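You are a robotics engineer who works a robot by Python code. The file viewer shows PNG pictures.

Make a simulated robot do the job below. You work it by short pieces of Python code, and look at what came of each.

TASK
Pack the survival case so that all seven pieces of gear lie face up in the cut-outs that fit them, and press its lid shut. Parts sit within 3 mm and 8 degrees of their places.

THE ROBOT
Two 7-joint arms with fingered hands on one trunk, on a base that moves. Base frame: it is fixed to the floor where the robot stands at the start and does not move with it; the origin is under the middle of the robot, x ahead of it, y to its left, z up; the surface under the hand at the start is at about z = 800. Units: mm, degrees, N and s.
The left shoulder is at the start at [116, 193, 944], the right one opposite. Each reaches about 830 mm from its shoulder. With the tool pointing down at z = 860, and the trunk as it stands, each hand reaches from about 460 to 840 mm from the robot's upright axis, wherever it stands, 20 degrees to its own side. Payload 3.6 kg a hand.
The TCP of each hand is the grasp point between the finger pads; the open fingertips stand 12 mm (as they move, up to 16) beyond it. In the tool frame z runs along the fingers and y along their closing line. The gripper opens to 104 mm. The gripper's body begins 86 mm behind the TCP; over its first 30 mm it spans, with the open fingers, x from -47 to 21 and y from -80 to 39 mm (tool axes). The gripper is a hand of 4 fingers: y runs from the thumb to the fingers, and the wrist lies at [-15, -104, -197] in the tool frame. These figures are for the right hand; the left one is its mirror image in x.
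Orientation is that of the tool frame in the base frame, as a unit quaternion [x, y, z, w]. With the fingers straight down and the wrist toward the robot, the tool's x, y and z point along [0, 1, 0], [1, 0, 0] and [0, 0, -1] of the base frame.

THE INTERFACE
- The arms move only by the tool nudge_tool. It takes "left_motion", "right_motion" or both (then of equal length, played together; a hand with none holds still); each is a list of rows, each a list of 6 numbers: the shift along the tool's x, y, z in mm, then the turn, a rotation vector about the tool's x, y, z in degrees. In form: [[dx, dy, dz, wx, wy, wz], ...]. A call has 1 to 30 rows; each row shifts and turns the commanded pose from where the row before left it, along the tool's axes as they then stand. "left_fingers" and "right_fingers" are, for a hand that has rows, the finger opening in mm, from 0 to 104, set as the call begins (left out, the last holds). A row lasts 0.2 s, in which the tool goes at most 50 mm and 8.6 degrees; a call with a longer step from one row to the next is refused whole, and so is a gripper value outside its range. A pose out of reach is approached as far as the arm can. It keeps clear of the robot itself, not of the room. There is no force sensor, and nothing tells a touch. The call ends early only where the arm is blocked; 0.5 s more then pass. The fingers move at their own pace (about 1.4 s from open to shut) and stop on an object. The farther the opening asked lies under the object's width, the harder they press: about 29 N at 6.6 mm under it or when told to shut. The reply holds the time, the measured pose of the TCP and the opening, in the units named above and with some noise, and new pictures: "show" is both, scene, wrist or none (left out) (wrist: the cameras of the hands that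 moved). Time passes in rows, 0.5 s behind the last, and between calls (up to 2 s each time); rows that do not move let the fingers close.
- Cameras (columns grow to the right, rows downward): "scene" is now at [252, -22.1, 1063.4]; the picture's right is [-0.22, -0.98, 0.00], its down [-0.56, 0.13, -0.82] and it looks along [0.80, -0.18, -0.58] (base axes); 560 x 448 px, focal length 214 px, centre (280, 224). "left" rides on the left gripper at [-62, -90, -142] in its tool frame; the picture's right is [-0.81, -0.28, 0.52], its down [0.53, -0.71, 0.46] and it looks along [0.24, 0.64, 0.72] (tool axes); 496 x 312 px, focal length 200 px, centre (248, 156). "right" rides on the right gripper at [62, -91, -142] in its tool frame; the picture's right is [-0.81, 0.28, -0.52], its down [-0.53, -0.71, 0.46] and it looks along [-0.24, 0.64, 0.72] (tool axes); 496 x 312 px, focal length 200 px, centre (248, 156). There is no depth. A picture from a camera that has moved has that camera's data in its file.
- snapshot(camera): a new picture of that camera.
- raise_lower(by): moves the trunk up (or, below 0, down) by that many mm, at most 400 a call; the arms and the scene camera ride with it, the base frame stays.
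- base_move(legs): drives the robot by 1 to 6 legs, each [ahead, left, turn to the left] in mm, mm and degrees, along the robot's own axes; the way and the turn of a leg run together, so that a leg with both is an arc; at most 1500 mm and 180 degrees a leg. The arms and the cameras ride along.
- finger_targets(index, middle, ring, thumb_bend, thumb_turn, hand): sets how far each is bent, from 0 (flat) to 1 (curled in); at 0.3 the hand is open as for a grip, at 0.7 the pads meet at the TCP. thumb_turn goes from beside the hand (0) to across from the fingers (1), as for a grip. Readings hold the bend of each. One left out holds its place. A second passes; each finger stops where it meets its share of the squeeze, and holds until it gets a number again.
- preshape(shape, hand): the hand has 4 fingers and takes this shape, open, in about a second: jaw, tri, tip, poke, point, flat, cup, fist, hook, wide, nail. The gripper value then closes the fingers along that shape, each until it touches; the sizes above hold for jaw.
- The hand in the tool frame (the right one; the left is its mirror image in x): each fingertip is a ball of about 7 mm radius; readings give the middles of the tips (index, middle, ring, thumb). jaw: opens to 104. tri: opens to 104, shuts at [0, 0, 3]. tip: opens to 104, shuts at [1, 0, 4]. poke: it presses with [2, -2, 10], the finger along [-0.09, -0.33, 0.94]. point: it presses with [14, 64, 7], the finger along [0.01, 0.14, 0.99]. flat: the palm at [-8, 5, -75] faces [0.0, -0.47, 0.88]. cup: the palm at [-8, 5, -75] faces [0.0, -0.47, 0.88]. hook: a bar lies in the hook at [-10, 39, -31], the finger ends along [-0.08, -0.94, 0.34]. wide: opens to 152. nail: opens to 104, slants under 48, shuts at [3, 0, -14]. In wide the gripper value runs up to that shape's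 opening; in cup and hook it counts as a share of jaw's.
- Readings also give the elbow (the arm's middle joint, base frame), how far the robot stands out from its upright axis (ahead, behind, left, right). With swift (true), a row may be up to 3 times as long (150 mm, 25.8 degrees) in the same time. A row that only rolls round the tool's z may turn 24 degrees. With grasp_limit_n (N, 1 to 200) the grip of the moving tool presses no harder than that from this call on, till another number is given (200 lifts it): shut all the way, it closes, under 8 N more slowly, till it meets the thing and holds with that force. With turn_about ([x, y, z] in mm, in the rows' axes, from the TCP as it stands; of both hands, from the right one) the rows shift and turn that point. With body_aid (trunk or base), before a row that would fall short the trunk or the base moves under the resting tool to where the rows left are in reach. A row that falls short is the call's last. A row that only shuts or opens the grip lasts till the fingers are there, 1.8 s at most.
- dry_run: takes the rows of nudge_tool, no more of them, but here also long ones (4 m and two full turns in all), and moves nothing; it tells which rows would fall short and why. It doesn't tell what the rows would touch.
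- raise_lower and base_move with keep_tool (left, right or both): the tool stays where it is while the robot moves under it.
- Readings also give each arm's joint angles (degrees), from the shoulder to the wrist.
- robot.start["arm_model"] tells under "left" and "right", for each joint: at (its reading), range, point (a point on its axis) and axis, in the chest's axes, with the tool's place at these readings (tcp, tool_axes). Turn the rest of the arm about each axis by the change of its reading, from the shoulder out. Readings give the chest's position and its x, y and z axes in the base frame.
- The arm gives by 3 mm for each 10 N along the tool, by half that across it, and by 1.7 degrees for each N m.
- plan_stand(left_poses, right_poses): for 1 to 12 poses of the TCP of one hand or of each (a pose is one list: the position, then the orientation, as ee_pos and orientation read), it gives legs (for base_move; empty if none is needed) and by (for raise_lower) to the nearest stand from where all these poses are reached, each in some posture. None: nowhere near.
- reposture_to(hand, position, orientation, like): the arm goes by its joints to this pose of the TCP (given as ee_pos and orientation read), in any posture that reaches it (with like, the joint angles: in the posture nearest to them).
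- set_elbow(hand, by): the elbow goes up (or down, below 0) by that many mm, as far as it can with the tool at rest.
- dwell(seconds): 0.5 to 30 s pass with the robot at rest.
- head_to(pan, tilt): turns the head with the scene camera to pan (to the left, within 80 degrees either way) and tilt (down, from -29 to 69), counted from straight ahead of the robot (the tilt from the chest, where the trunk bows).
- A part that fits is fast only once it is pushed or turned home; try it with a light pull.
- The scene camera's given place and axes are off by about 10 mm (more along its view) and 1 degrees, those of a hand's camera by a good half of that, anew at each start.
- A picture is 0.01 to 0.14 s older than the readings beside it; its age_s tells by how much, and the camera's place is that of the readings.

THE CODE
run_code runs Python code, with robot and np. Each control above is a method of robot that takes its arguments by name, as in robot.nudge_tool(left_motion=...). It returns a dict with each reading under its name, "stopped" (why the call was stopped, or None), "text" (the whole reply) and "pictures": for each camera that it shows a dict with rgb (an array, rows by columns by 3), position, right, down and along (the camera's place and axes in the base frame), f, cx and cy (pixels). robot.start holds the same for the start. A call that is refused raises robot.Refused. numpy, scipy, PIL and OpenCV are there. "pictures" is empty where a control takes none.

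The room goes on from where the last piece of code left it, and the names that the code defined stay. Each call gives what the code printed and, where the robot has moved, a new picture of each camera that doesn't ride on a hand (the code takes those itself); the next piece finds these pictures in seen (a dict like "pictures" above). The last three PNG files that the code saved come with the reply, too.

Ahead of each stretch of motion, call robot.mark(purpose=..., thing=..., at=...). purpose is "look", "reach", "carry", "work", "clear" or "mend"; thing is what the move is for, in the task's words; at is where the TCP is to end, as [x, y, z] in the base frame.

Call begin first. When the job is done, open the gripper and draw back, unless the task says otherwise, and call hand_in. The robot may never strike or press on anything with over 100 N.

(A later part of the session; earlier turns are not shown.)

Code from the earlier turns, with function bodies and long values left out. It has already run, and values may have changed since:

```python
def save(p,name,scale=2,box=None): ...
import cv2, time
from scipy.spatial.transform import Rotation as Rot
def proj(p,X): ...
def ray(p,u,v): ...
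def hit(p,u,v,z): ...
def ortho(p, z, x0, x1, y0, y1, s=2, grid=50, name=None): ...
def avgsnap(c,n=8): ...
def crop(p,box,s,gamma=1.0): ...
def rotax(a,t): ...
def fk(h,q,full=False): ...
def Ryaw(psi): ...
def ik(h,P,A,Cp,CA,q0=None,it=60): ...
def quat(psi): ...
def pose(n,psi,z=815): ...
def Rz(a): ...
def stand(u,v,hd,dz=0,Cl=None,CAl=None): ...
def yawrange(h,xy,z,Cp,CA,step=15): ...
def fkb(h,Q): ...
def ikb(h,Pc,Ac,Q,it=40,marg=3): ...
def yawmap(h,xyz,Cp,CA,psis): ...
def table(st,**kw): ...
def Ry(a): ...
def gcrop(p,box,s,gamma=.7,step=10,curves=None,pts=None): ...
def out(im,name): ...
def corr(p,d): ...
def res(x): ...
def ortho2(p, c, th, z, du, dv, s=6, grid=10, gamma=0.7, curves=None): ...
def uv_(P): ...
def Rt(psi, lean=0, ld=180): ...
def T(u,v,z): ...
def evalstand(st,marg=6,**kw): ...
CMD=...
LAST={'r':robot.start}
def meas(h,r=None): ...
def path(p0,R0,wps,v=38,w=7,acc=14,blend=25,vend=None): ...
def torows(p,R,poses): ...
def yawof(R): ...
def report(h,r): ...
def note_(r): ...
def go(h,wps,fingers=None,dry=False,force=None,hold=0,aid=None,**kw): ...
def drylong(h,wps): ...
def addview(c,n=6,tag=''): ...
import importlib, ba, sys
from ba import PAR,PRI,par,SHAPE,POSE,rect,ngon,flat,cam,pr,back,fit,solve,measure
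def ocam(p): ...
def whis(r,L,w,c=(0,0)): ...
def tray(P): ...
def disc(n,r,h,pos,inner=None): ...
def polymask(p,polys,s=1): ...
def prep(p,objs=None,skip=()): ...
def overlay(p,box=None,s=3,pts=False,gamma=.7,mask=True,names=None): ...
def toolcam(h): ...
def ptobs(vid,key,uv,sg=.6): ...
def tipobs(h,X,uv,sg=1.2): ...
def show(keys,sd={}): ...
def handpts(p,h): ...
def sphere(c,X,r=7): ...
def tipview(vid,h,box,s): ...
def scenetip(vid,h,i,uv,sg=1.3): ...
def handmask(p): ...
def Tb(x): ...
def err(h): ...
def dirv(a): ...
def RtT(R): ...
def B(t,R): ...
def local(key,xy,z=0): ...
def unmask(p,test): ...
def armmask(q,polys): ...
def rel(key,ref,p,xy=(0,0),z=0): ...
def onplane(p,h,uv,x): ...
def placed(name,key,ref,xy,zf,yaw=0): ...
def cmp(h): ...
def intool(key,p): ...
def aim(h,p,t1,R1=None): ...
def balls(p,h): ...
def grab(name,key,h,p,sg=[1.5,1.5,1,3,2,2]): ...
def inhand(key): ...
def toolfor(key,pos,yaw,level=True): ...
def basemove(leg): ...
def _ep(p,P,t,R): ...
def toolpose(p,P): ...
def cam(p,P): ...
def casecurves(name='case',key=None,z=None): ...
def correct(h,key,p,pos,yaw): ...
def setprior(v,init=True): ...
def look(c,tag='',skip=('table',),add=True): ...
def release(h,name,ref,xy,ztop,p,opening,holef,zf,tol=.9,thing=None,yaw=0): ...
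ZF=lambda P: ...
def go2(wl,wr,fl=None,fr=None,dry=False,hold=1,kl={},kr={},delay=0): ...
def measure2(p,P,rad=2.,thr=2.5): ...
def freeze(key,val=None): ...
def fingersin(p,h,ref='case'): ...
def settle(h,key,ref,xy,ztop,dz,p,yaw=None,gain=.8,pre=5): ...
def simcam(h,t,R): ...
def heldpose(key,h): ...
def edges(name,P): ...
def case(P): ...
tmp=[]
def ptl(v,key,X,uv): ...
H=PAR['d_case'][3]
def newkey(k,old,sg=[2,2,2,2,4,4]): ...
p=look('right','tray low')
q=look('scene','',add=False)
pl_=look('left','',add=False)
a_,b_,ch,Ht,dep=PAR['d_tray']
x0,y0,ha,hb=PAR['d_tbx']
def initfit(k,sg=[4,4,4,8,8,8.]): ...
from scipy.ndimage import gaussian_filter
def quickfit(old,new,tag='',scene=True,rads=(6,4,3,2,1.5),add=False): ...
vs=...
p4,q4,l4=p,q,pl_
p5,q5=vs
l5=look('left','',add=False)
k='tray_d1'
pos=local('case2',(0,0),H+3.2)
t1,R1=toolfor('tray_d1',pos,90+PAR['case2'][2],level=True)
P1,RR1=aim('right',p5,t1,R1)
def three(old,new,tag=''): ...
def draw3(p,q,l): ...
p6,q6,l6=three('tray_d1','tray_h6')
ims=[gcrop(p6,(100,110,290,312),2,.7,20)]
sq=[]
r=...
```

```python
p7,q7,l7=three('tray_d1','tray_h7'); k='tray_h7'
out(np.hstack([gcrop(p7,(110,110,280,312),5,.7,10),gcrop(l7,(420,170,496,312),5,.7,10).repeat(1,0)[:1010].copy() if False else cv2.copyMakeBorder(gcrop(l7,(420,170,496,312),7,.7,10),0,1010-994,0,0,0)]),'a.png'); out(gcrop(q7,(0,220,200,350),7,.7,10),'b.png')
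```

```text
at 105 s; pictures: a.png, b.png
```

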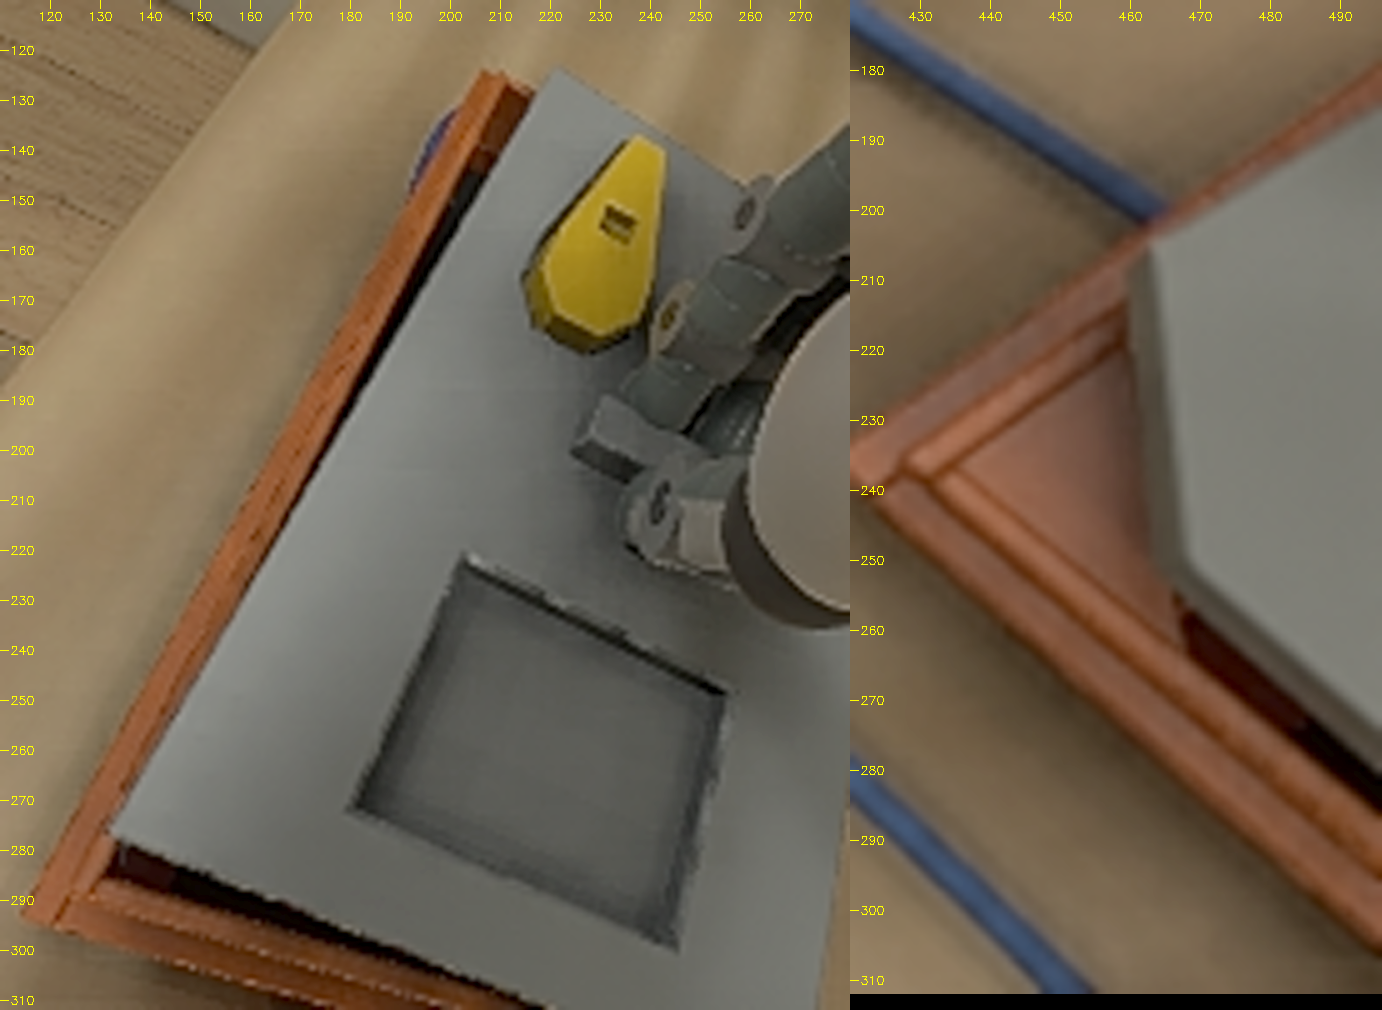

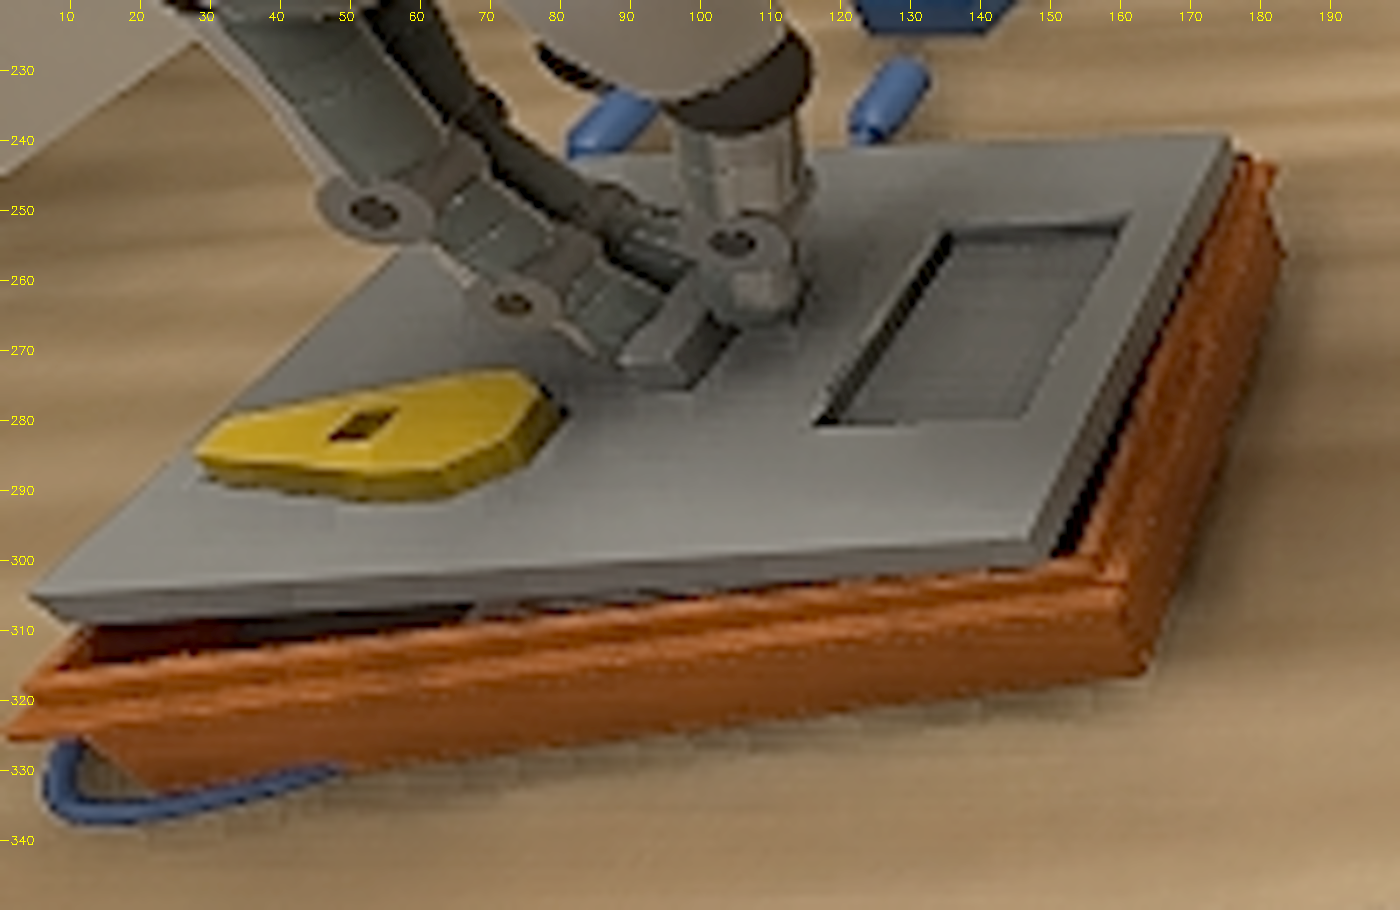

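```python
tmp.clear(); P_,Q_,L_=p7,q7,l7
ptl(P_,k,[a_,b_,Ht],[221.5,123]); ptl(P_,k,[-a_,b_,Ht],[131.5,276.5])
ptl(P_,k,[x0+ha,y0+hb,Ht],[203.5,220.7]); ptl(P_,k,[x0-ha,y0+hb,Ht],[179.5,272]); ptl(P_,k,[x0-ha,y0-hb,Ht],[245.5,299.8]); ptl(P_,k,[x0+ha,y0-hb,Ht],[256,248])
ptl(Q_,k,[-a_,b_,Ht],[147,297]); ptl(Q_,k,[-a_,-b_,Ht],[175.3,239.3]); ptl(Q_,k,[a_,b_,Ht],[4,305.2])
ptl(L_,k,[a_-ch,-b_,Ht],[463,204.2]); ptl(L_,k,[a_,-b_+ch,Ht],[468.5,249.5])
initfit(k); rel(k,'case2',p7,(0,0),H)
fit([p7,q7,l7],free=[k,'v%d'%p7['id'],'v%d'%l7['id']],rads=(3,2,1.5)); show([k]); rel(k,'case2',p7,(0,0),H)
draw3(p7,q7,l7)
```

```text
[array([1.2, 0.7]), array([ 2.1, -2.6]), array([-0.4,  1.3]), array([1.2, 0.1]), array([-1.4,  0.2]), array([1.1, 1.5]), array([-0.6,  0.1]), array([ 0.3, -0.1]), array([ 0.7, -0.4]), array([1.5, 0.8]), array([0.4, 0.8])]
tray_h7   [-1.68  0.35 22.14  0.38 -1.33  0.44] +- [0.24 0.26 0.41 0.15 0.62 0.46]
offset in case2 frame [ 1.61 -0.13  2.49] yaw 86.30 tilt [-0.86 -0.61]
tray_h7   [-1.01  0.35 22.18  0.69 -1.91  0.23] +- None
offset in case2 frame [1.78 0.47 2.7 ] yaw 86.54 tilt [-1.31 -0.86]
at 105 s; pictures: a.png, b.png, c.png
```

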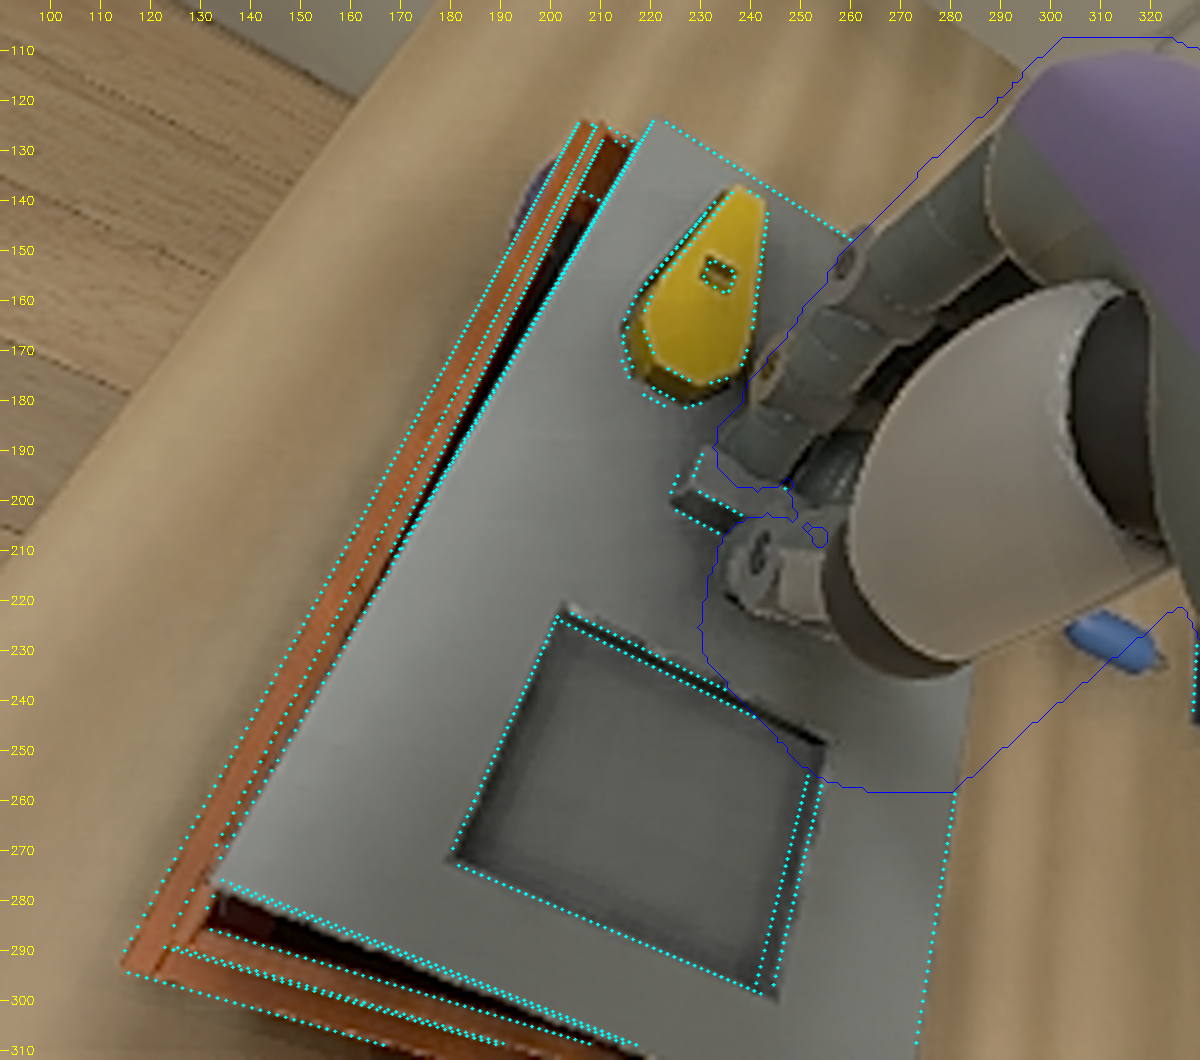

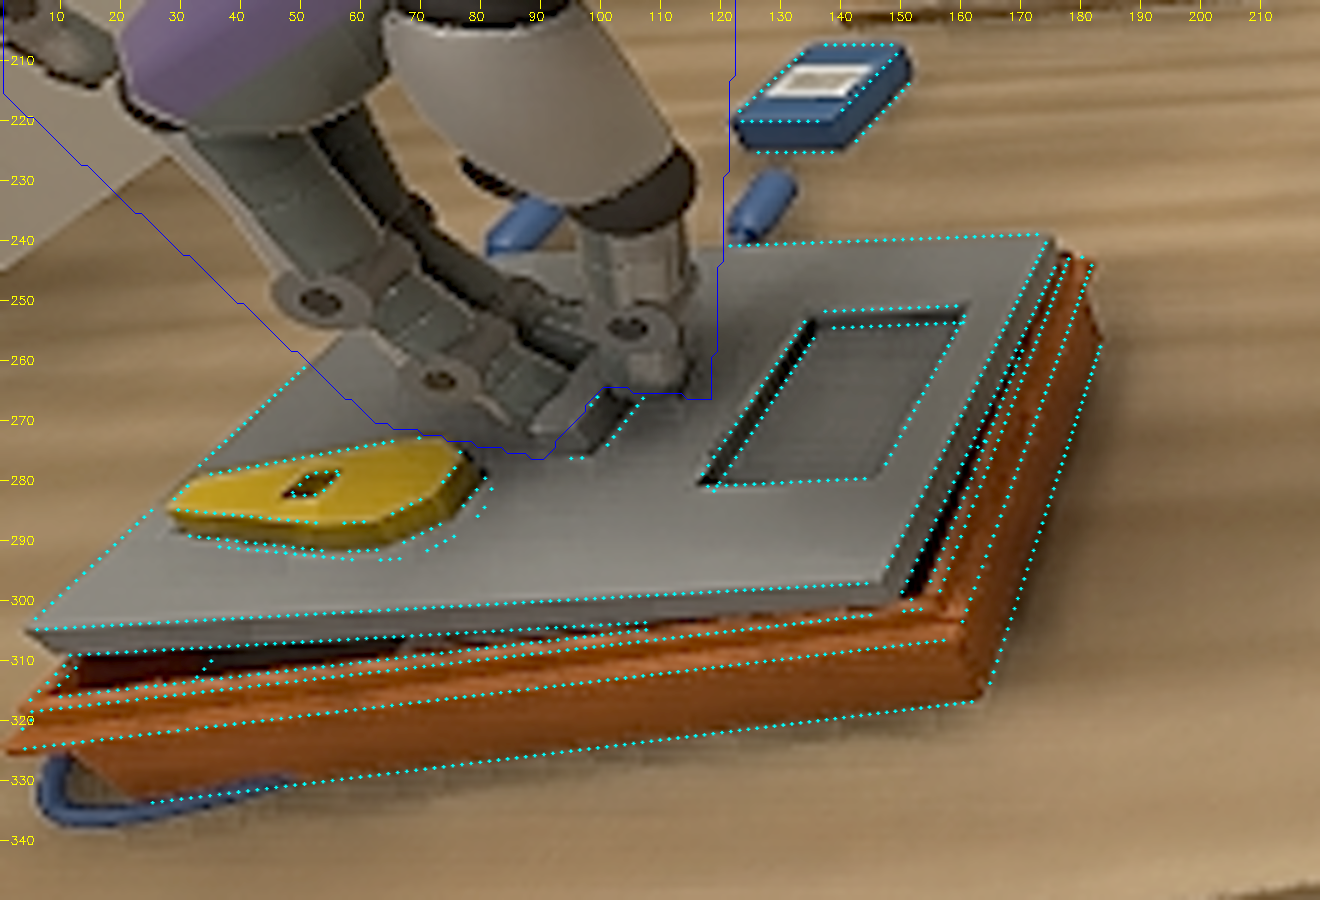

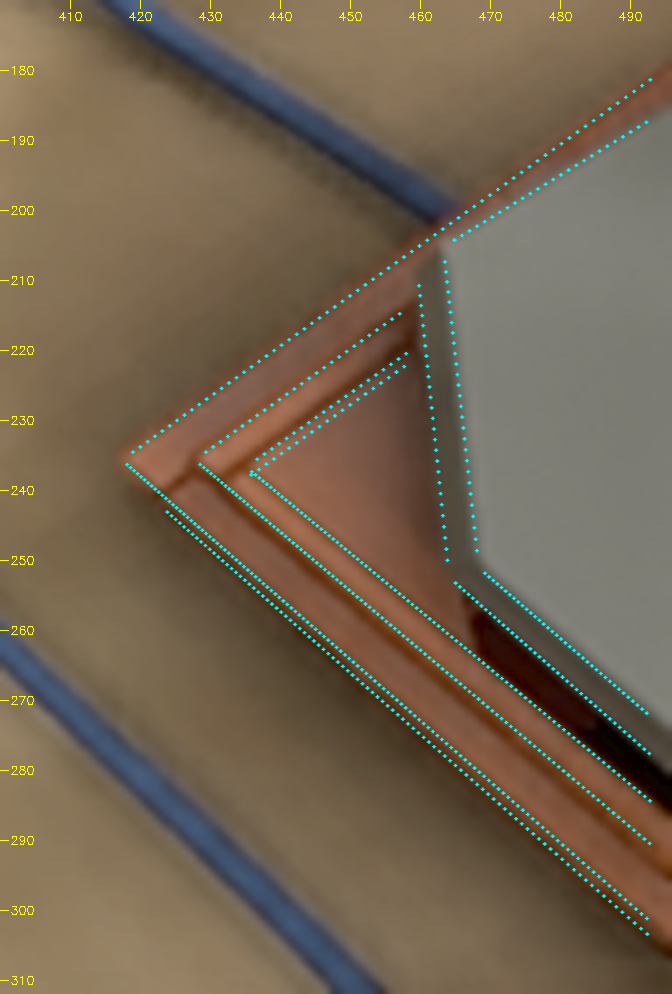

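```python
def traycorr(key,pv,gy=.55,gt=.6,gp=.8,z=None,xy=(0,0)):
    t0,R0=ba.toolpose(pv,PAR); o,Ro=POSE[key](PAR,pv)
    Rg=Rz(90+PAR['case2'][2]); e=np.degrees(Rot.from_matrix(Rg@Ro.T).as_rotvec())*[gt,gt,gy]
    dR=Rot.from_rotvec(np.radians(e)).as_matrix(); tg=local('case2',xy,H+z); o1=o+(tg-o)*[gp,gp,1]
    P1,R1=aim('right',pv,o1+dR@(t0-o),dR@R0)
    print('turn',e,'shift',uv_(P1)-uv_(CMD['right'][0])); return P1,R1
P1,RR1=traycorr('tray_h7',p7,z=2.5)
r=go('right',[(P1,RR1)],v=2,w=.7,acc=.8,vend=.6,hold=3); print(r['right_fingertips'])
p8,q8,l8=three('tray_h7','tray_h8'); draw3(p8,q8,l8)
```

```text
turn [-0.53  0.78  1.91] shift [-1.11 -0.17 -0.19]
right t 107.2 uvz [512.37 461.15 858.1 ] yaw 87.0 err [1.07 1.5  0.18] [ 0.24 -0.25 -0.17] open 1.3 elbow z 948.9 stopped None
[[8.3, 8.2, 3.5], [-7.3, 8.7, 3.8], [-25.2, -4.2, -66.3], [-1.3, -10.0, 2.5]]
at 107 s; pictures: scene, a.png, b.png, c.png
```

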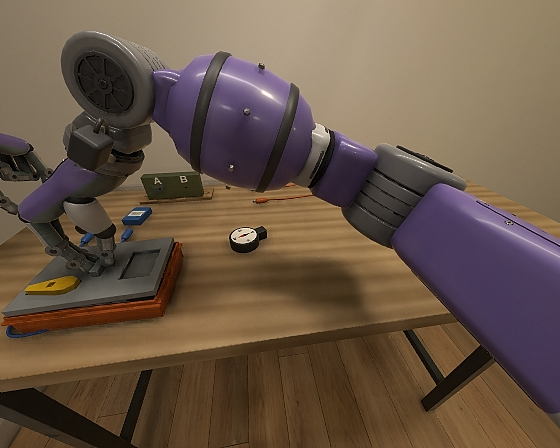

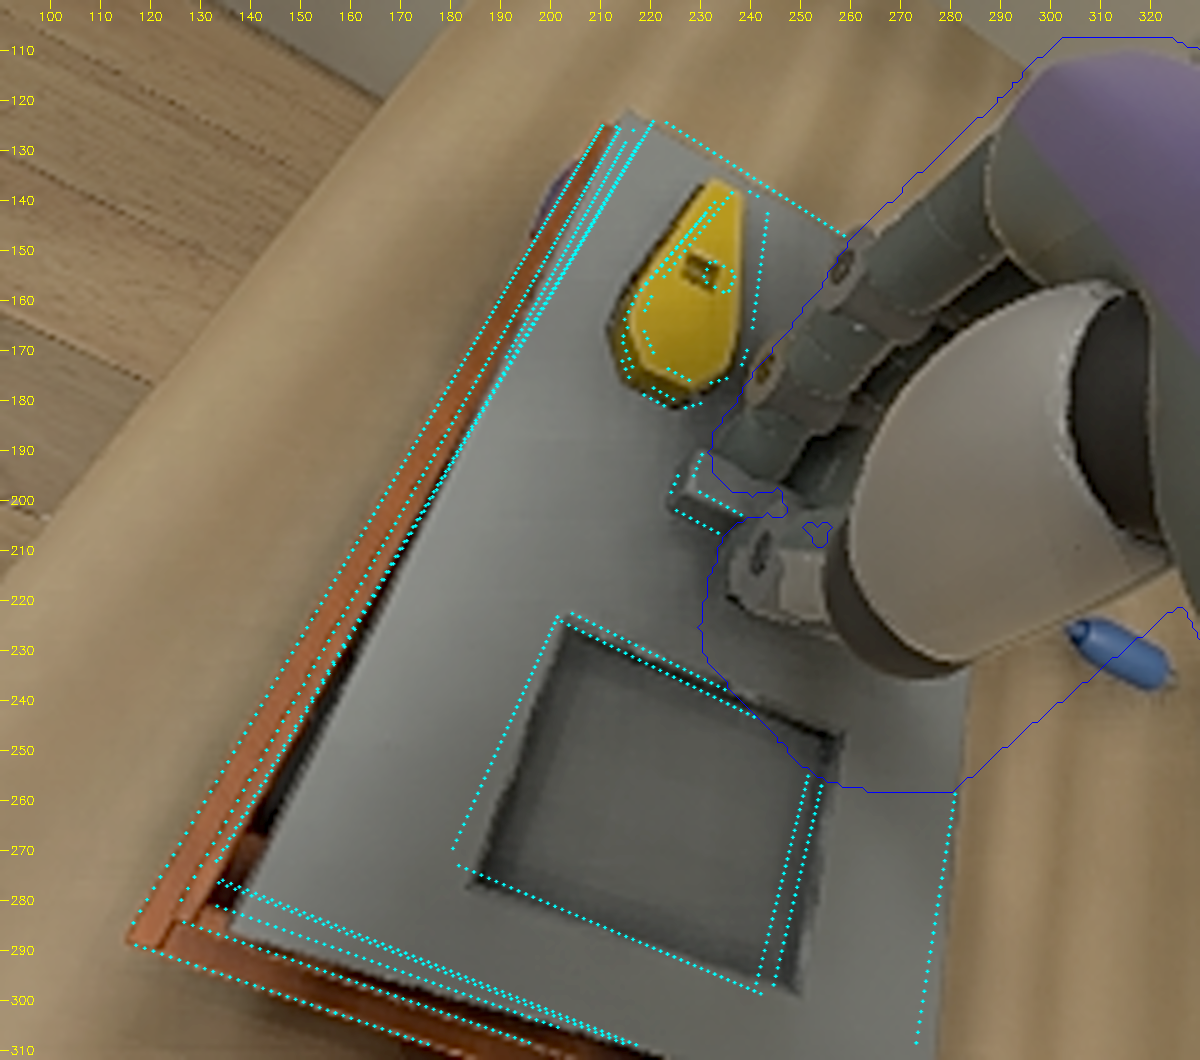

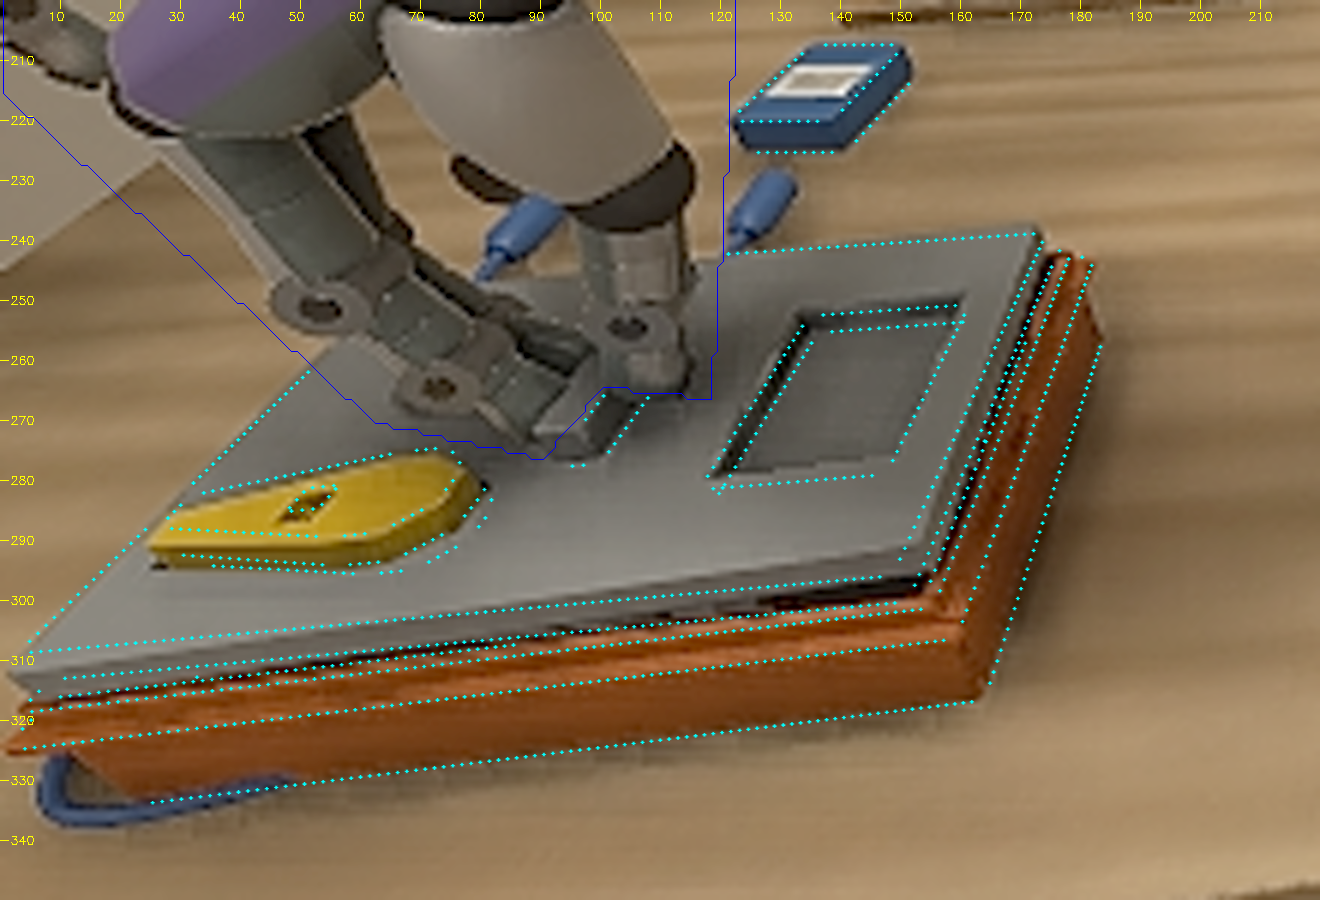

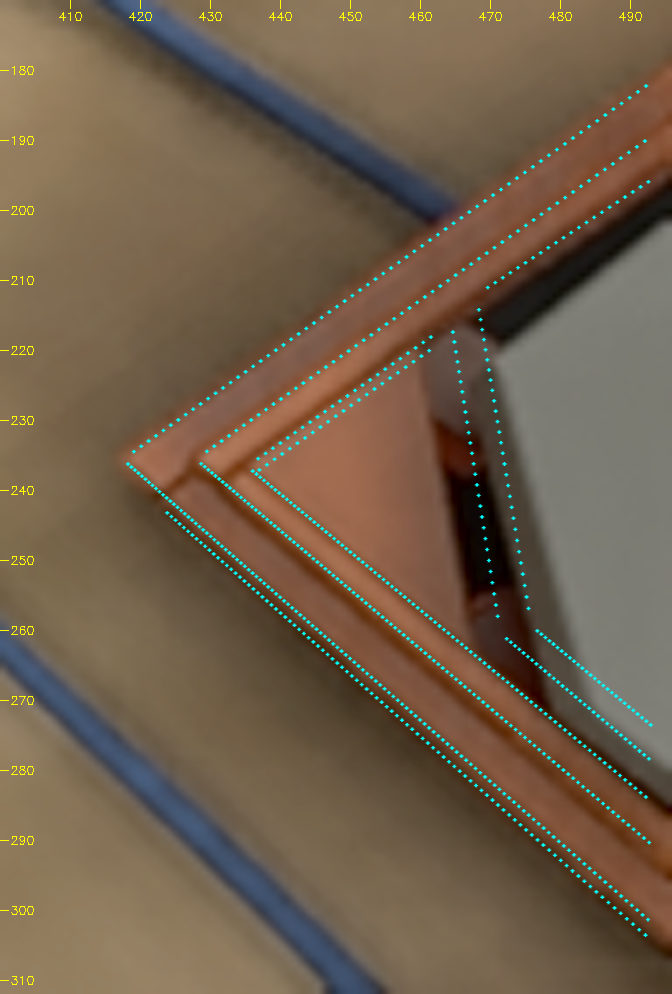

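```python
k='tray_h8'; PAR[k][:]=PAR['tray_d1']
fit([p8,q8,l8],free=[k,'v%d'%p8['id'],'v%d'%l8['id']],rads=(4,3,2,1.5)); show([k]); rel(k,'case2',p8,(0,0),H)
draw3(p8,q8,l8)
print(LAST['r']['text'])
```

```text
tray_h8   [-0.42  0.31 22.83  4.65 -1.18  0.44] +- None
offset in case2 frame [-0.56 -0.29  2.88] yaw 92.42 tilt [ 0.11 -0.14]
time_s: 107.2
left_ee_pos: [843.4, 345.7, 884.8]
left_orientation: [0.879, 0.477, 0.001, -0.001]
left_opening: 38.6
left_shape: fingers
left_bend: [0.59, 1.0, 1.0, 0.5, 1.0]
left_fingertips: [[-5.7, 19.4, 3.9], [8.9, -4.0, -59.2], [24.7, -4.6, -65.7], [1.7, -32.5, 2.0]]
left_joint angles: [130.6, 52.0, -61.4, 75.1, 79.2, -80.1, 3.6]
left_elbow: [539.2, 548.3, 952.3]
right_ee_pos: [643.6, 246.9, 858.1]
right_orientation: [0.208, 0.978, 0.007, -0.008]
right_opening: 1.3
right_shape: tri
right_bend: [0.69, 0.68, 1.0, 0.69, 1.0]
right_fingertips: [[8.3, 8.2, 3.5], [-7.3, 8.7, 3.8], [-25.2, -4.2, -66.3], [-1.3, -10.0, 2.5]]
right_joint angles: [130.3, 7.0, -68.2, 85.6, 91.0, -74.1, -3.5]
right_elbow: [463.2, -80.1, 948.9]
right joints allow a turn about the tool's z of: [140.0, -60.0]
trunk travel left (down, up): [-175.0, 362.0]
robot x, y, heading: [108.1, 232.9, -16.0]
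stands out: [722.0, 298.0, 495.0, 271.0]
chest position: [205.1, 206.3, 954.6]
chest axes: [[0.7252, -0.2085, -0.6562], [0.2762, 0.9611, 0.0], [0.6306, -0.1813, 0.7546]]
head pan, tilt: [-12.7, 35.4]
at 107 s; pictures: a.png, b.png, c.png
```

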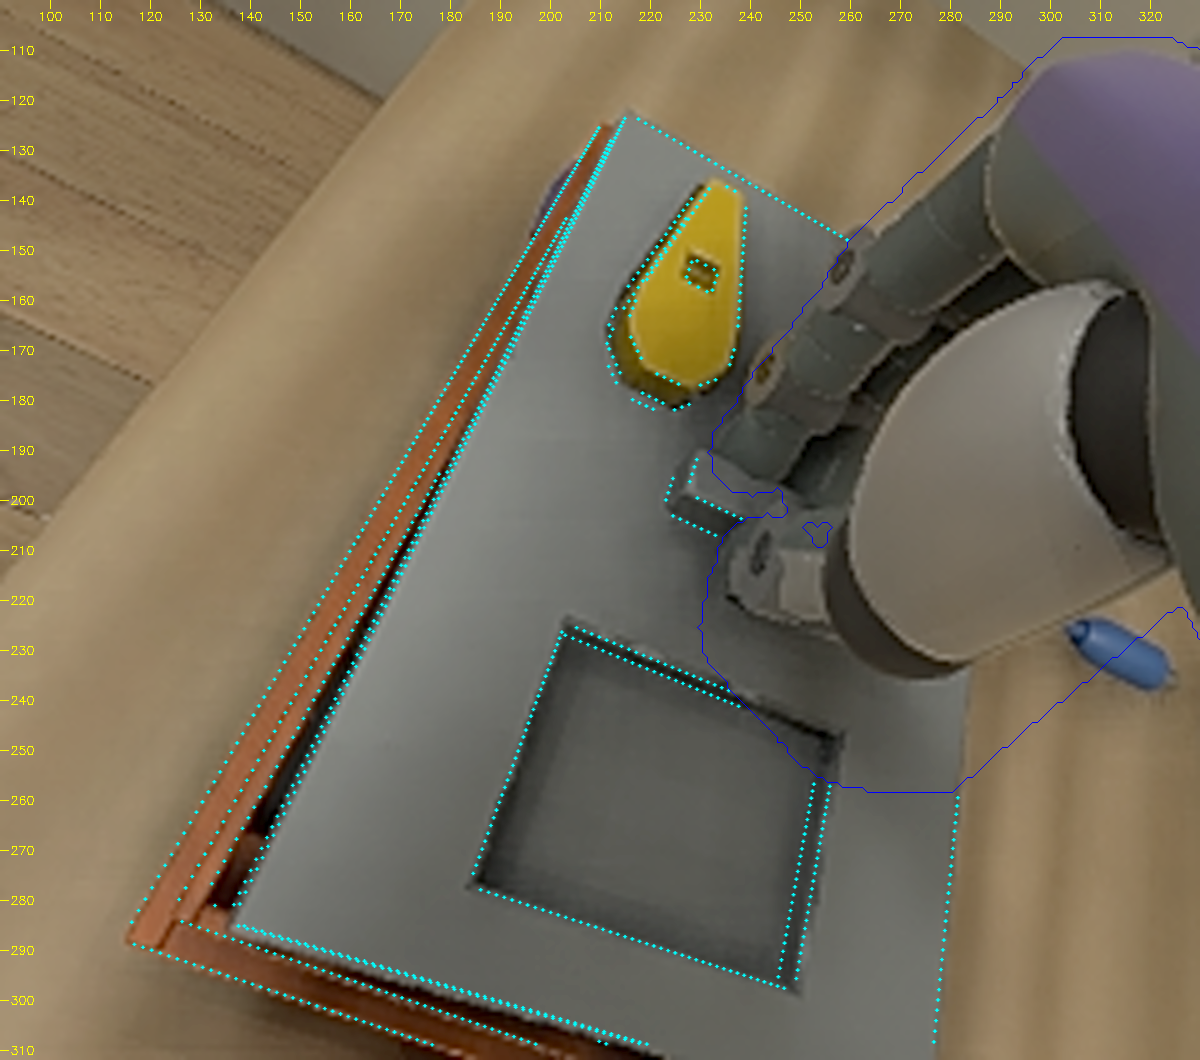

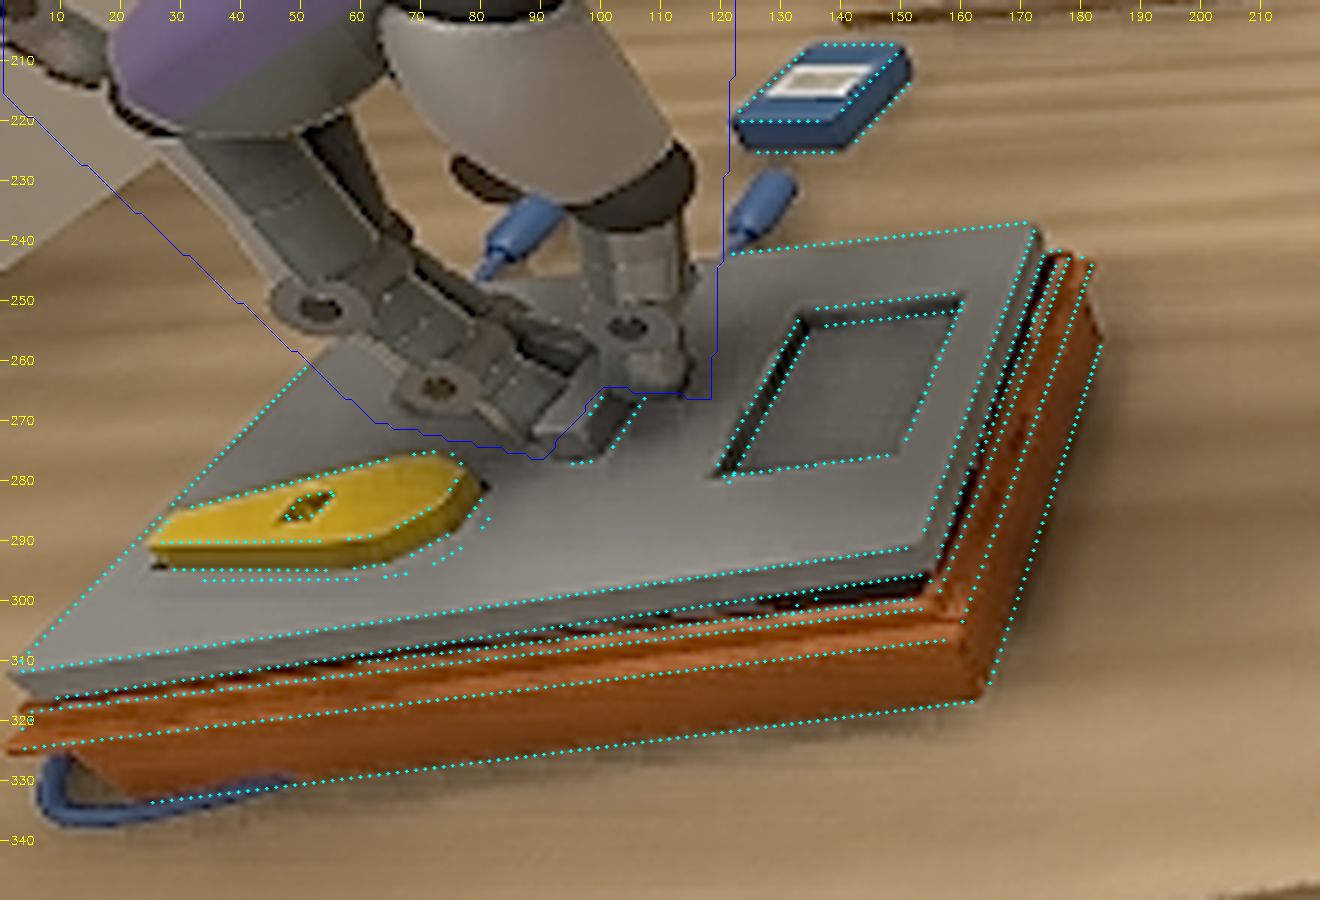

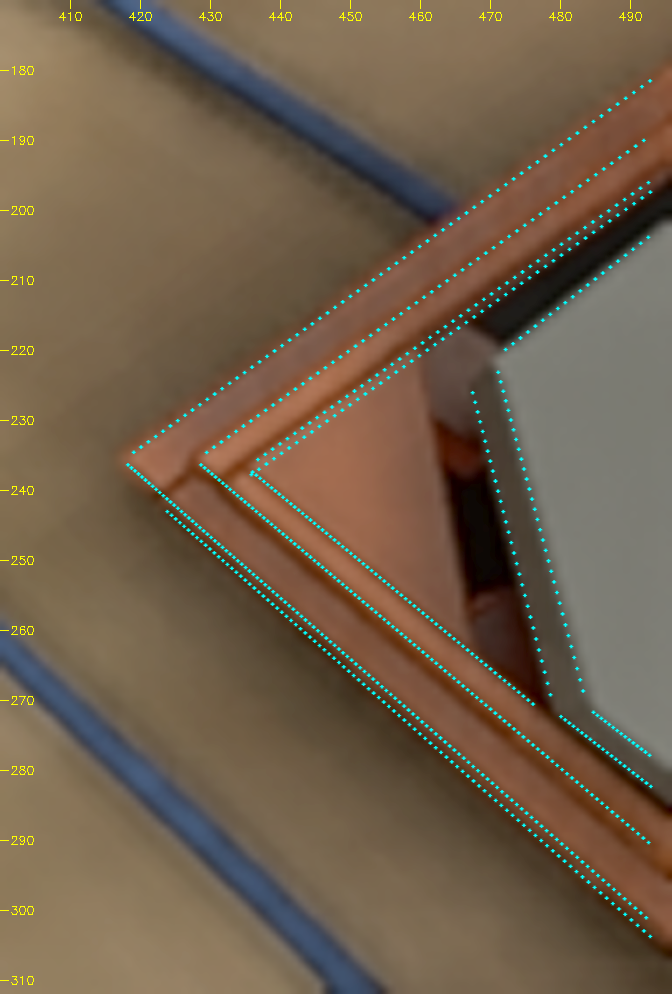

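```python
c0,R0=CMD['right']
def turned(dx,dyaw): 
    return c0+Tb(np.array(dx,float)), Rz(dyaw)@R0
poses=[turned([.25,.12,-1.0],0),turned([.5,.25,-2.1],0),turned([.56,.3,-2.9],0),turned([.56,.3,-3.3],-.3),turned([.56,.3,-3.5],-.8),turned([.56,.3,-3.65],-1.3),turned([.56,.3,-3.8],-1.8),turned([.56,.3,-3.9],-2.2),turned([.56,.3,-4.0],-2.5)]
def play(h,poses,hold=0,**a):
    rows=torows(*CMD[h],poses)+[[0.]*6]*hold
    r=robot.nudge_tool(**{h+'_motion':rows},**a); CMD[h]=poses[-1]; note_(r); report(h,r)
    if r['stopped'] or 'short' in r['text']: print(r['text'])
    return r
r=play('right',poses,hold=1); print(r['right_fingertips'])
p9,q9,l9=three('tray_h8','tray_h9'); draw3(p9,q9,l9)
```

```text
right t 109.4 uvz [512.01 462.93 853.4 ] yaw 84.5 err [ 0.15  2.98 -0.52] [ 0.24 -0.13 -0.14] open 1.9 elbow z 952.8 stopped None
[[8.7, 7.3, 3.8], [-8.2, 8.9, 4.8], [-25.2, -4.2, -66.3], [-1.3, -10.0, 2.5]]
at 109 s; pictures: scene, a.png, b.png, c.png
```

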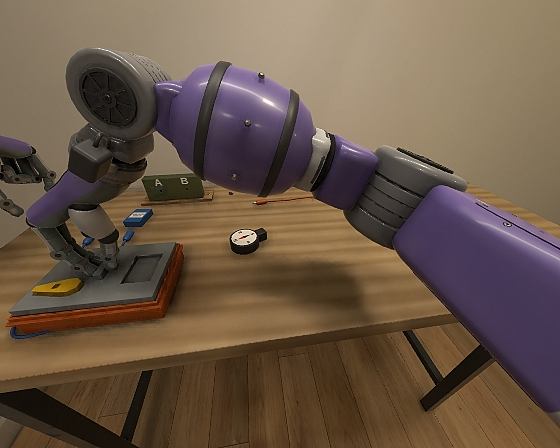

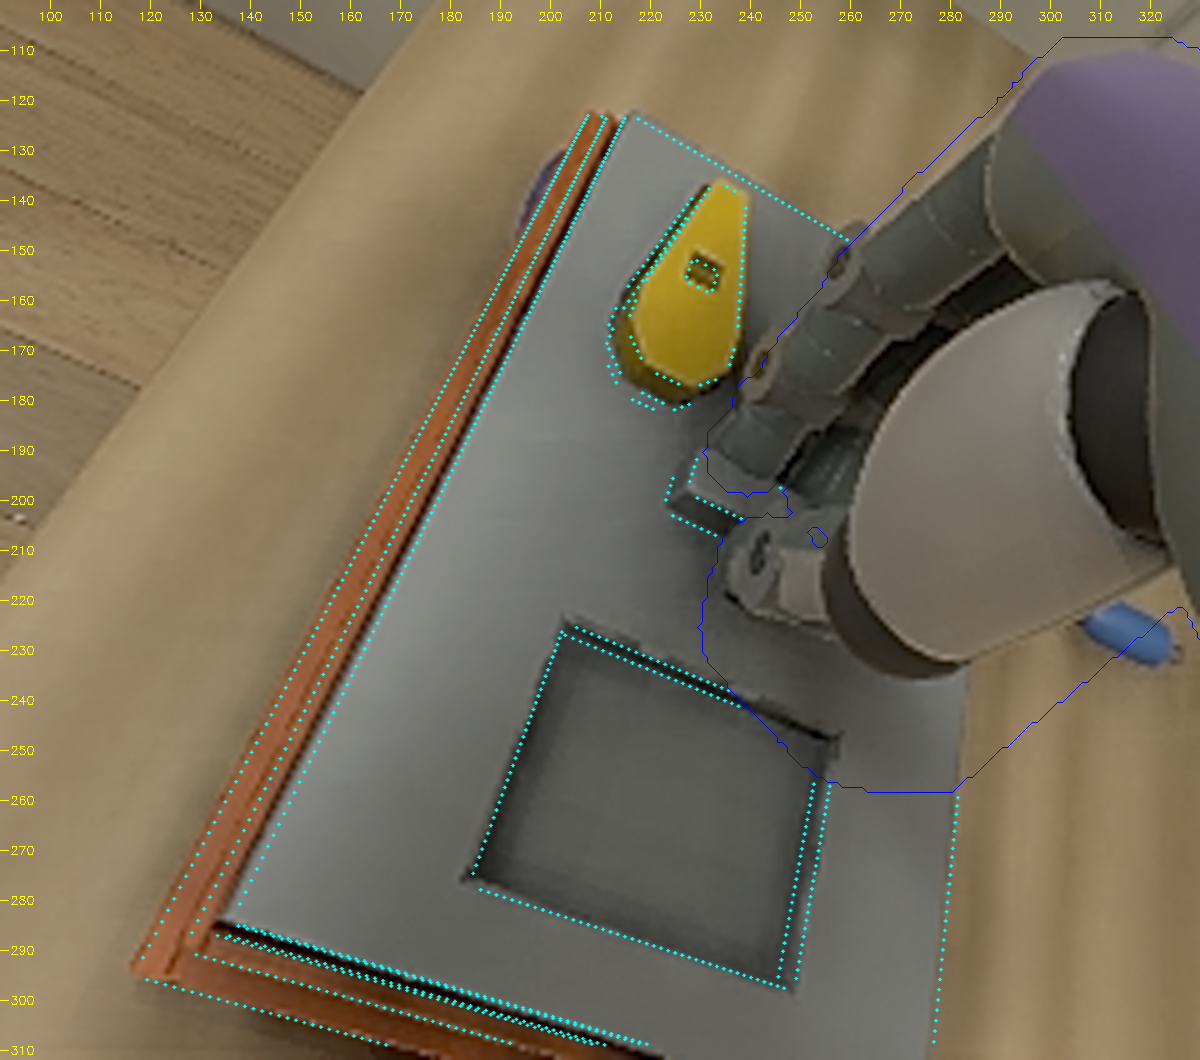

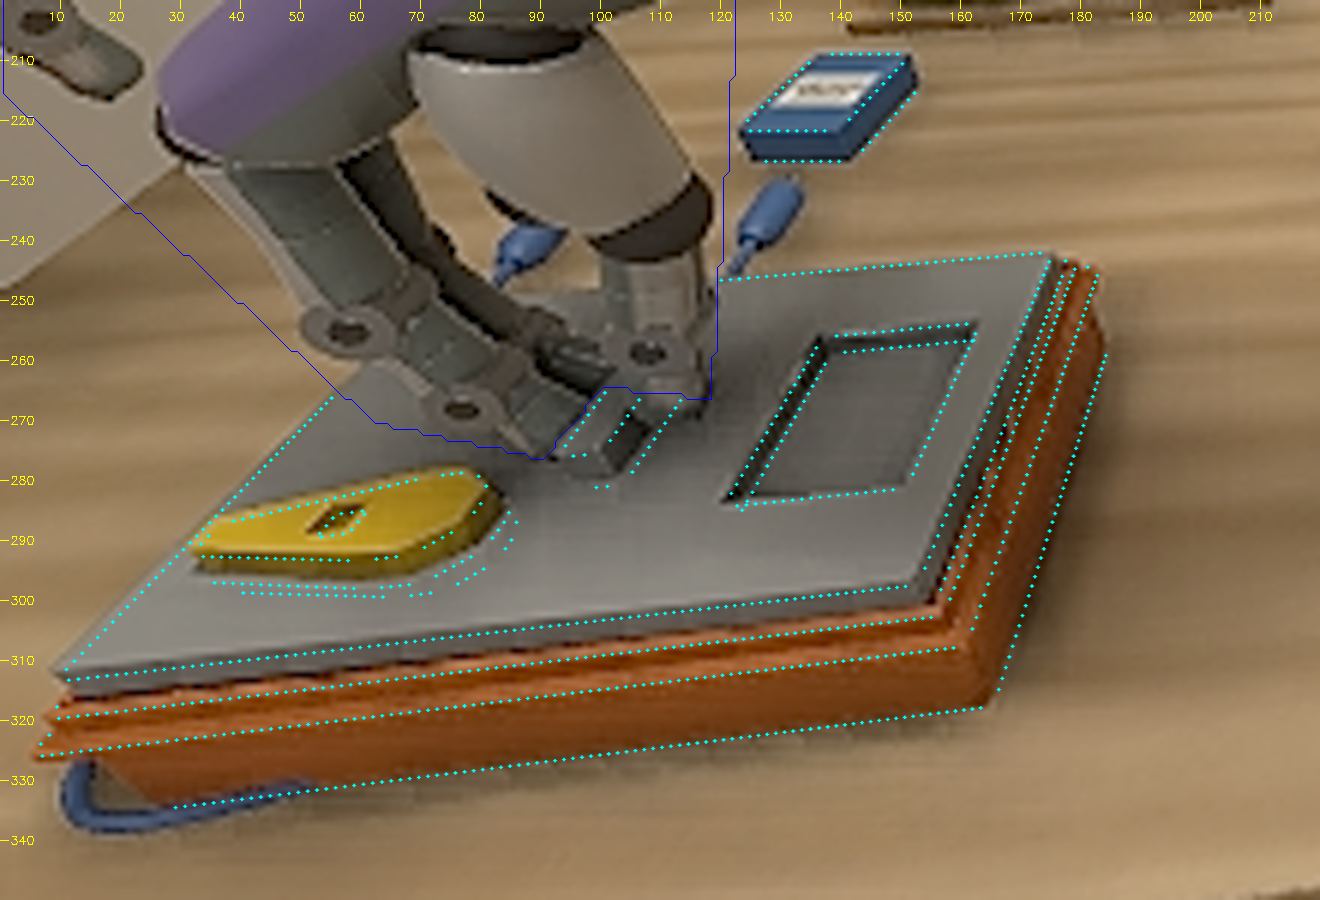

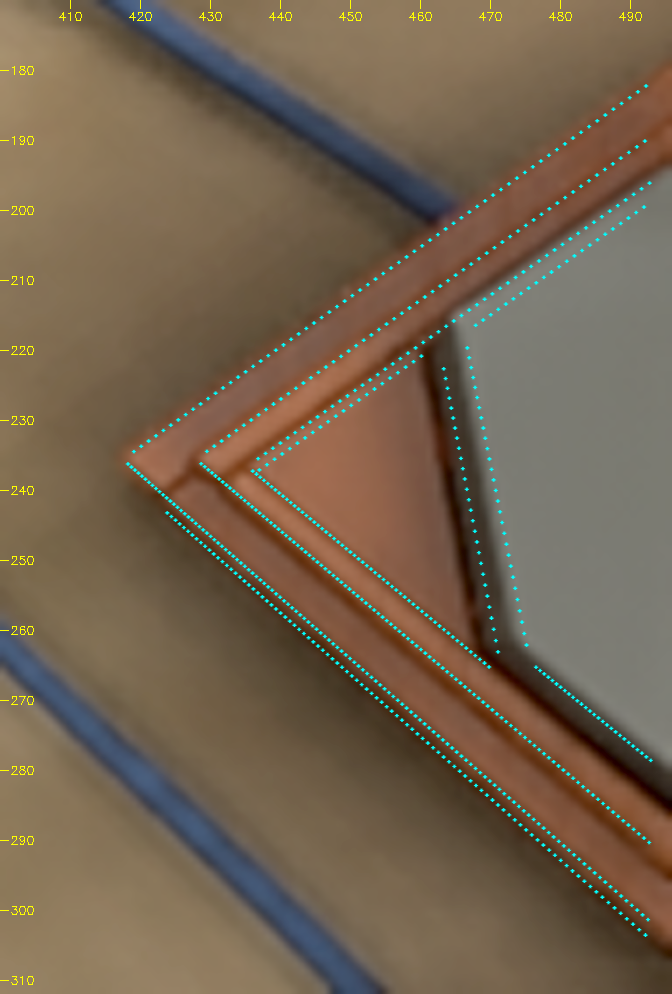

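```python
k='tray_h9'
q9['mask']=polymask(q9,[[(0,0),(560,0),(560,448),(400,260),(170,160),(125,160),(122,271),(104,268),(93,280),(66,274),(0,215)]])
fit([p9,q9,l9],free=[k,'v%d'%p9['id'],'v%d'%l9['id'],'v%d'%q9['id']],rads=(3,2,1.5)); show([k,'v%d'%p9['id']]); rel(k,'case2',p9,(0,0),H)
print('tool',ba.toolpose(p9,PAR)[0],'prev',ba.toolpose(p8,PAR)[0],'cmd',uv_(CMD['right'][0]),uv_(c0))
draw3(p9,q9,l9); out(np.hstack([gcrop(p9,(110,250,190,312),10,.6,10),gcrop(p9,(190,110,250,172),10,.6,10)]),'b.png')
```

```text
tray_h9   [-0.08  0.29 22.41  4.03 -0.51  0.34] +- None
v92       [ 0.1  -0.6  -0.67 -0.13  0.19  0.08] +- None
offset in case2 frame [ 0.17  0.15 -0.98] yaw 89.38 tilt [ 0.64 -0.21]
tool [512.38 460.29 853.31] prev [511.38 459.85 857.6 ] cmd [511.86 459.95 853.92] [511.3  459.65 857.92]
at 109 s; pictures: a.png, c.png, b.png
```

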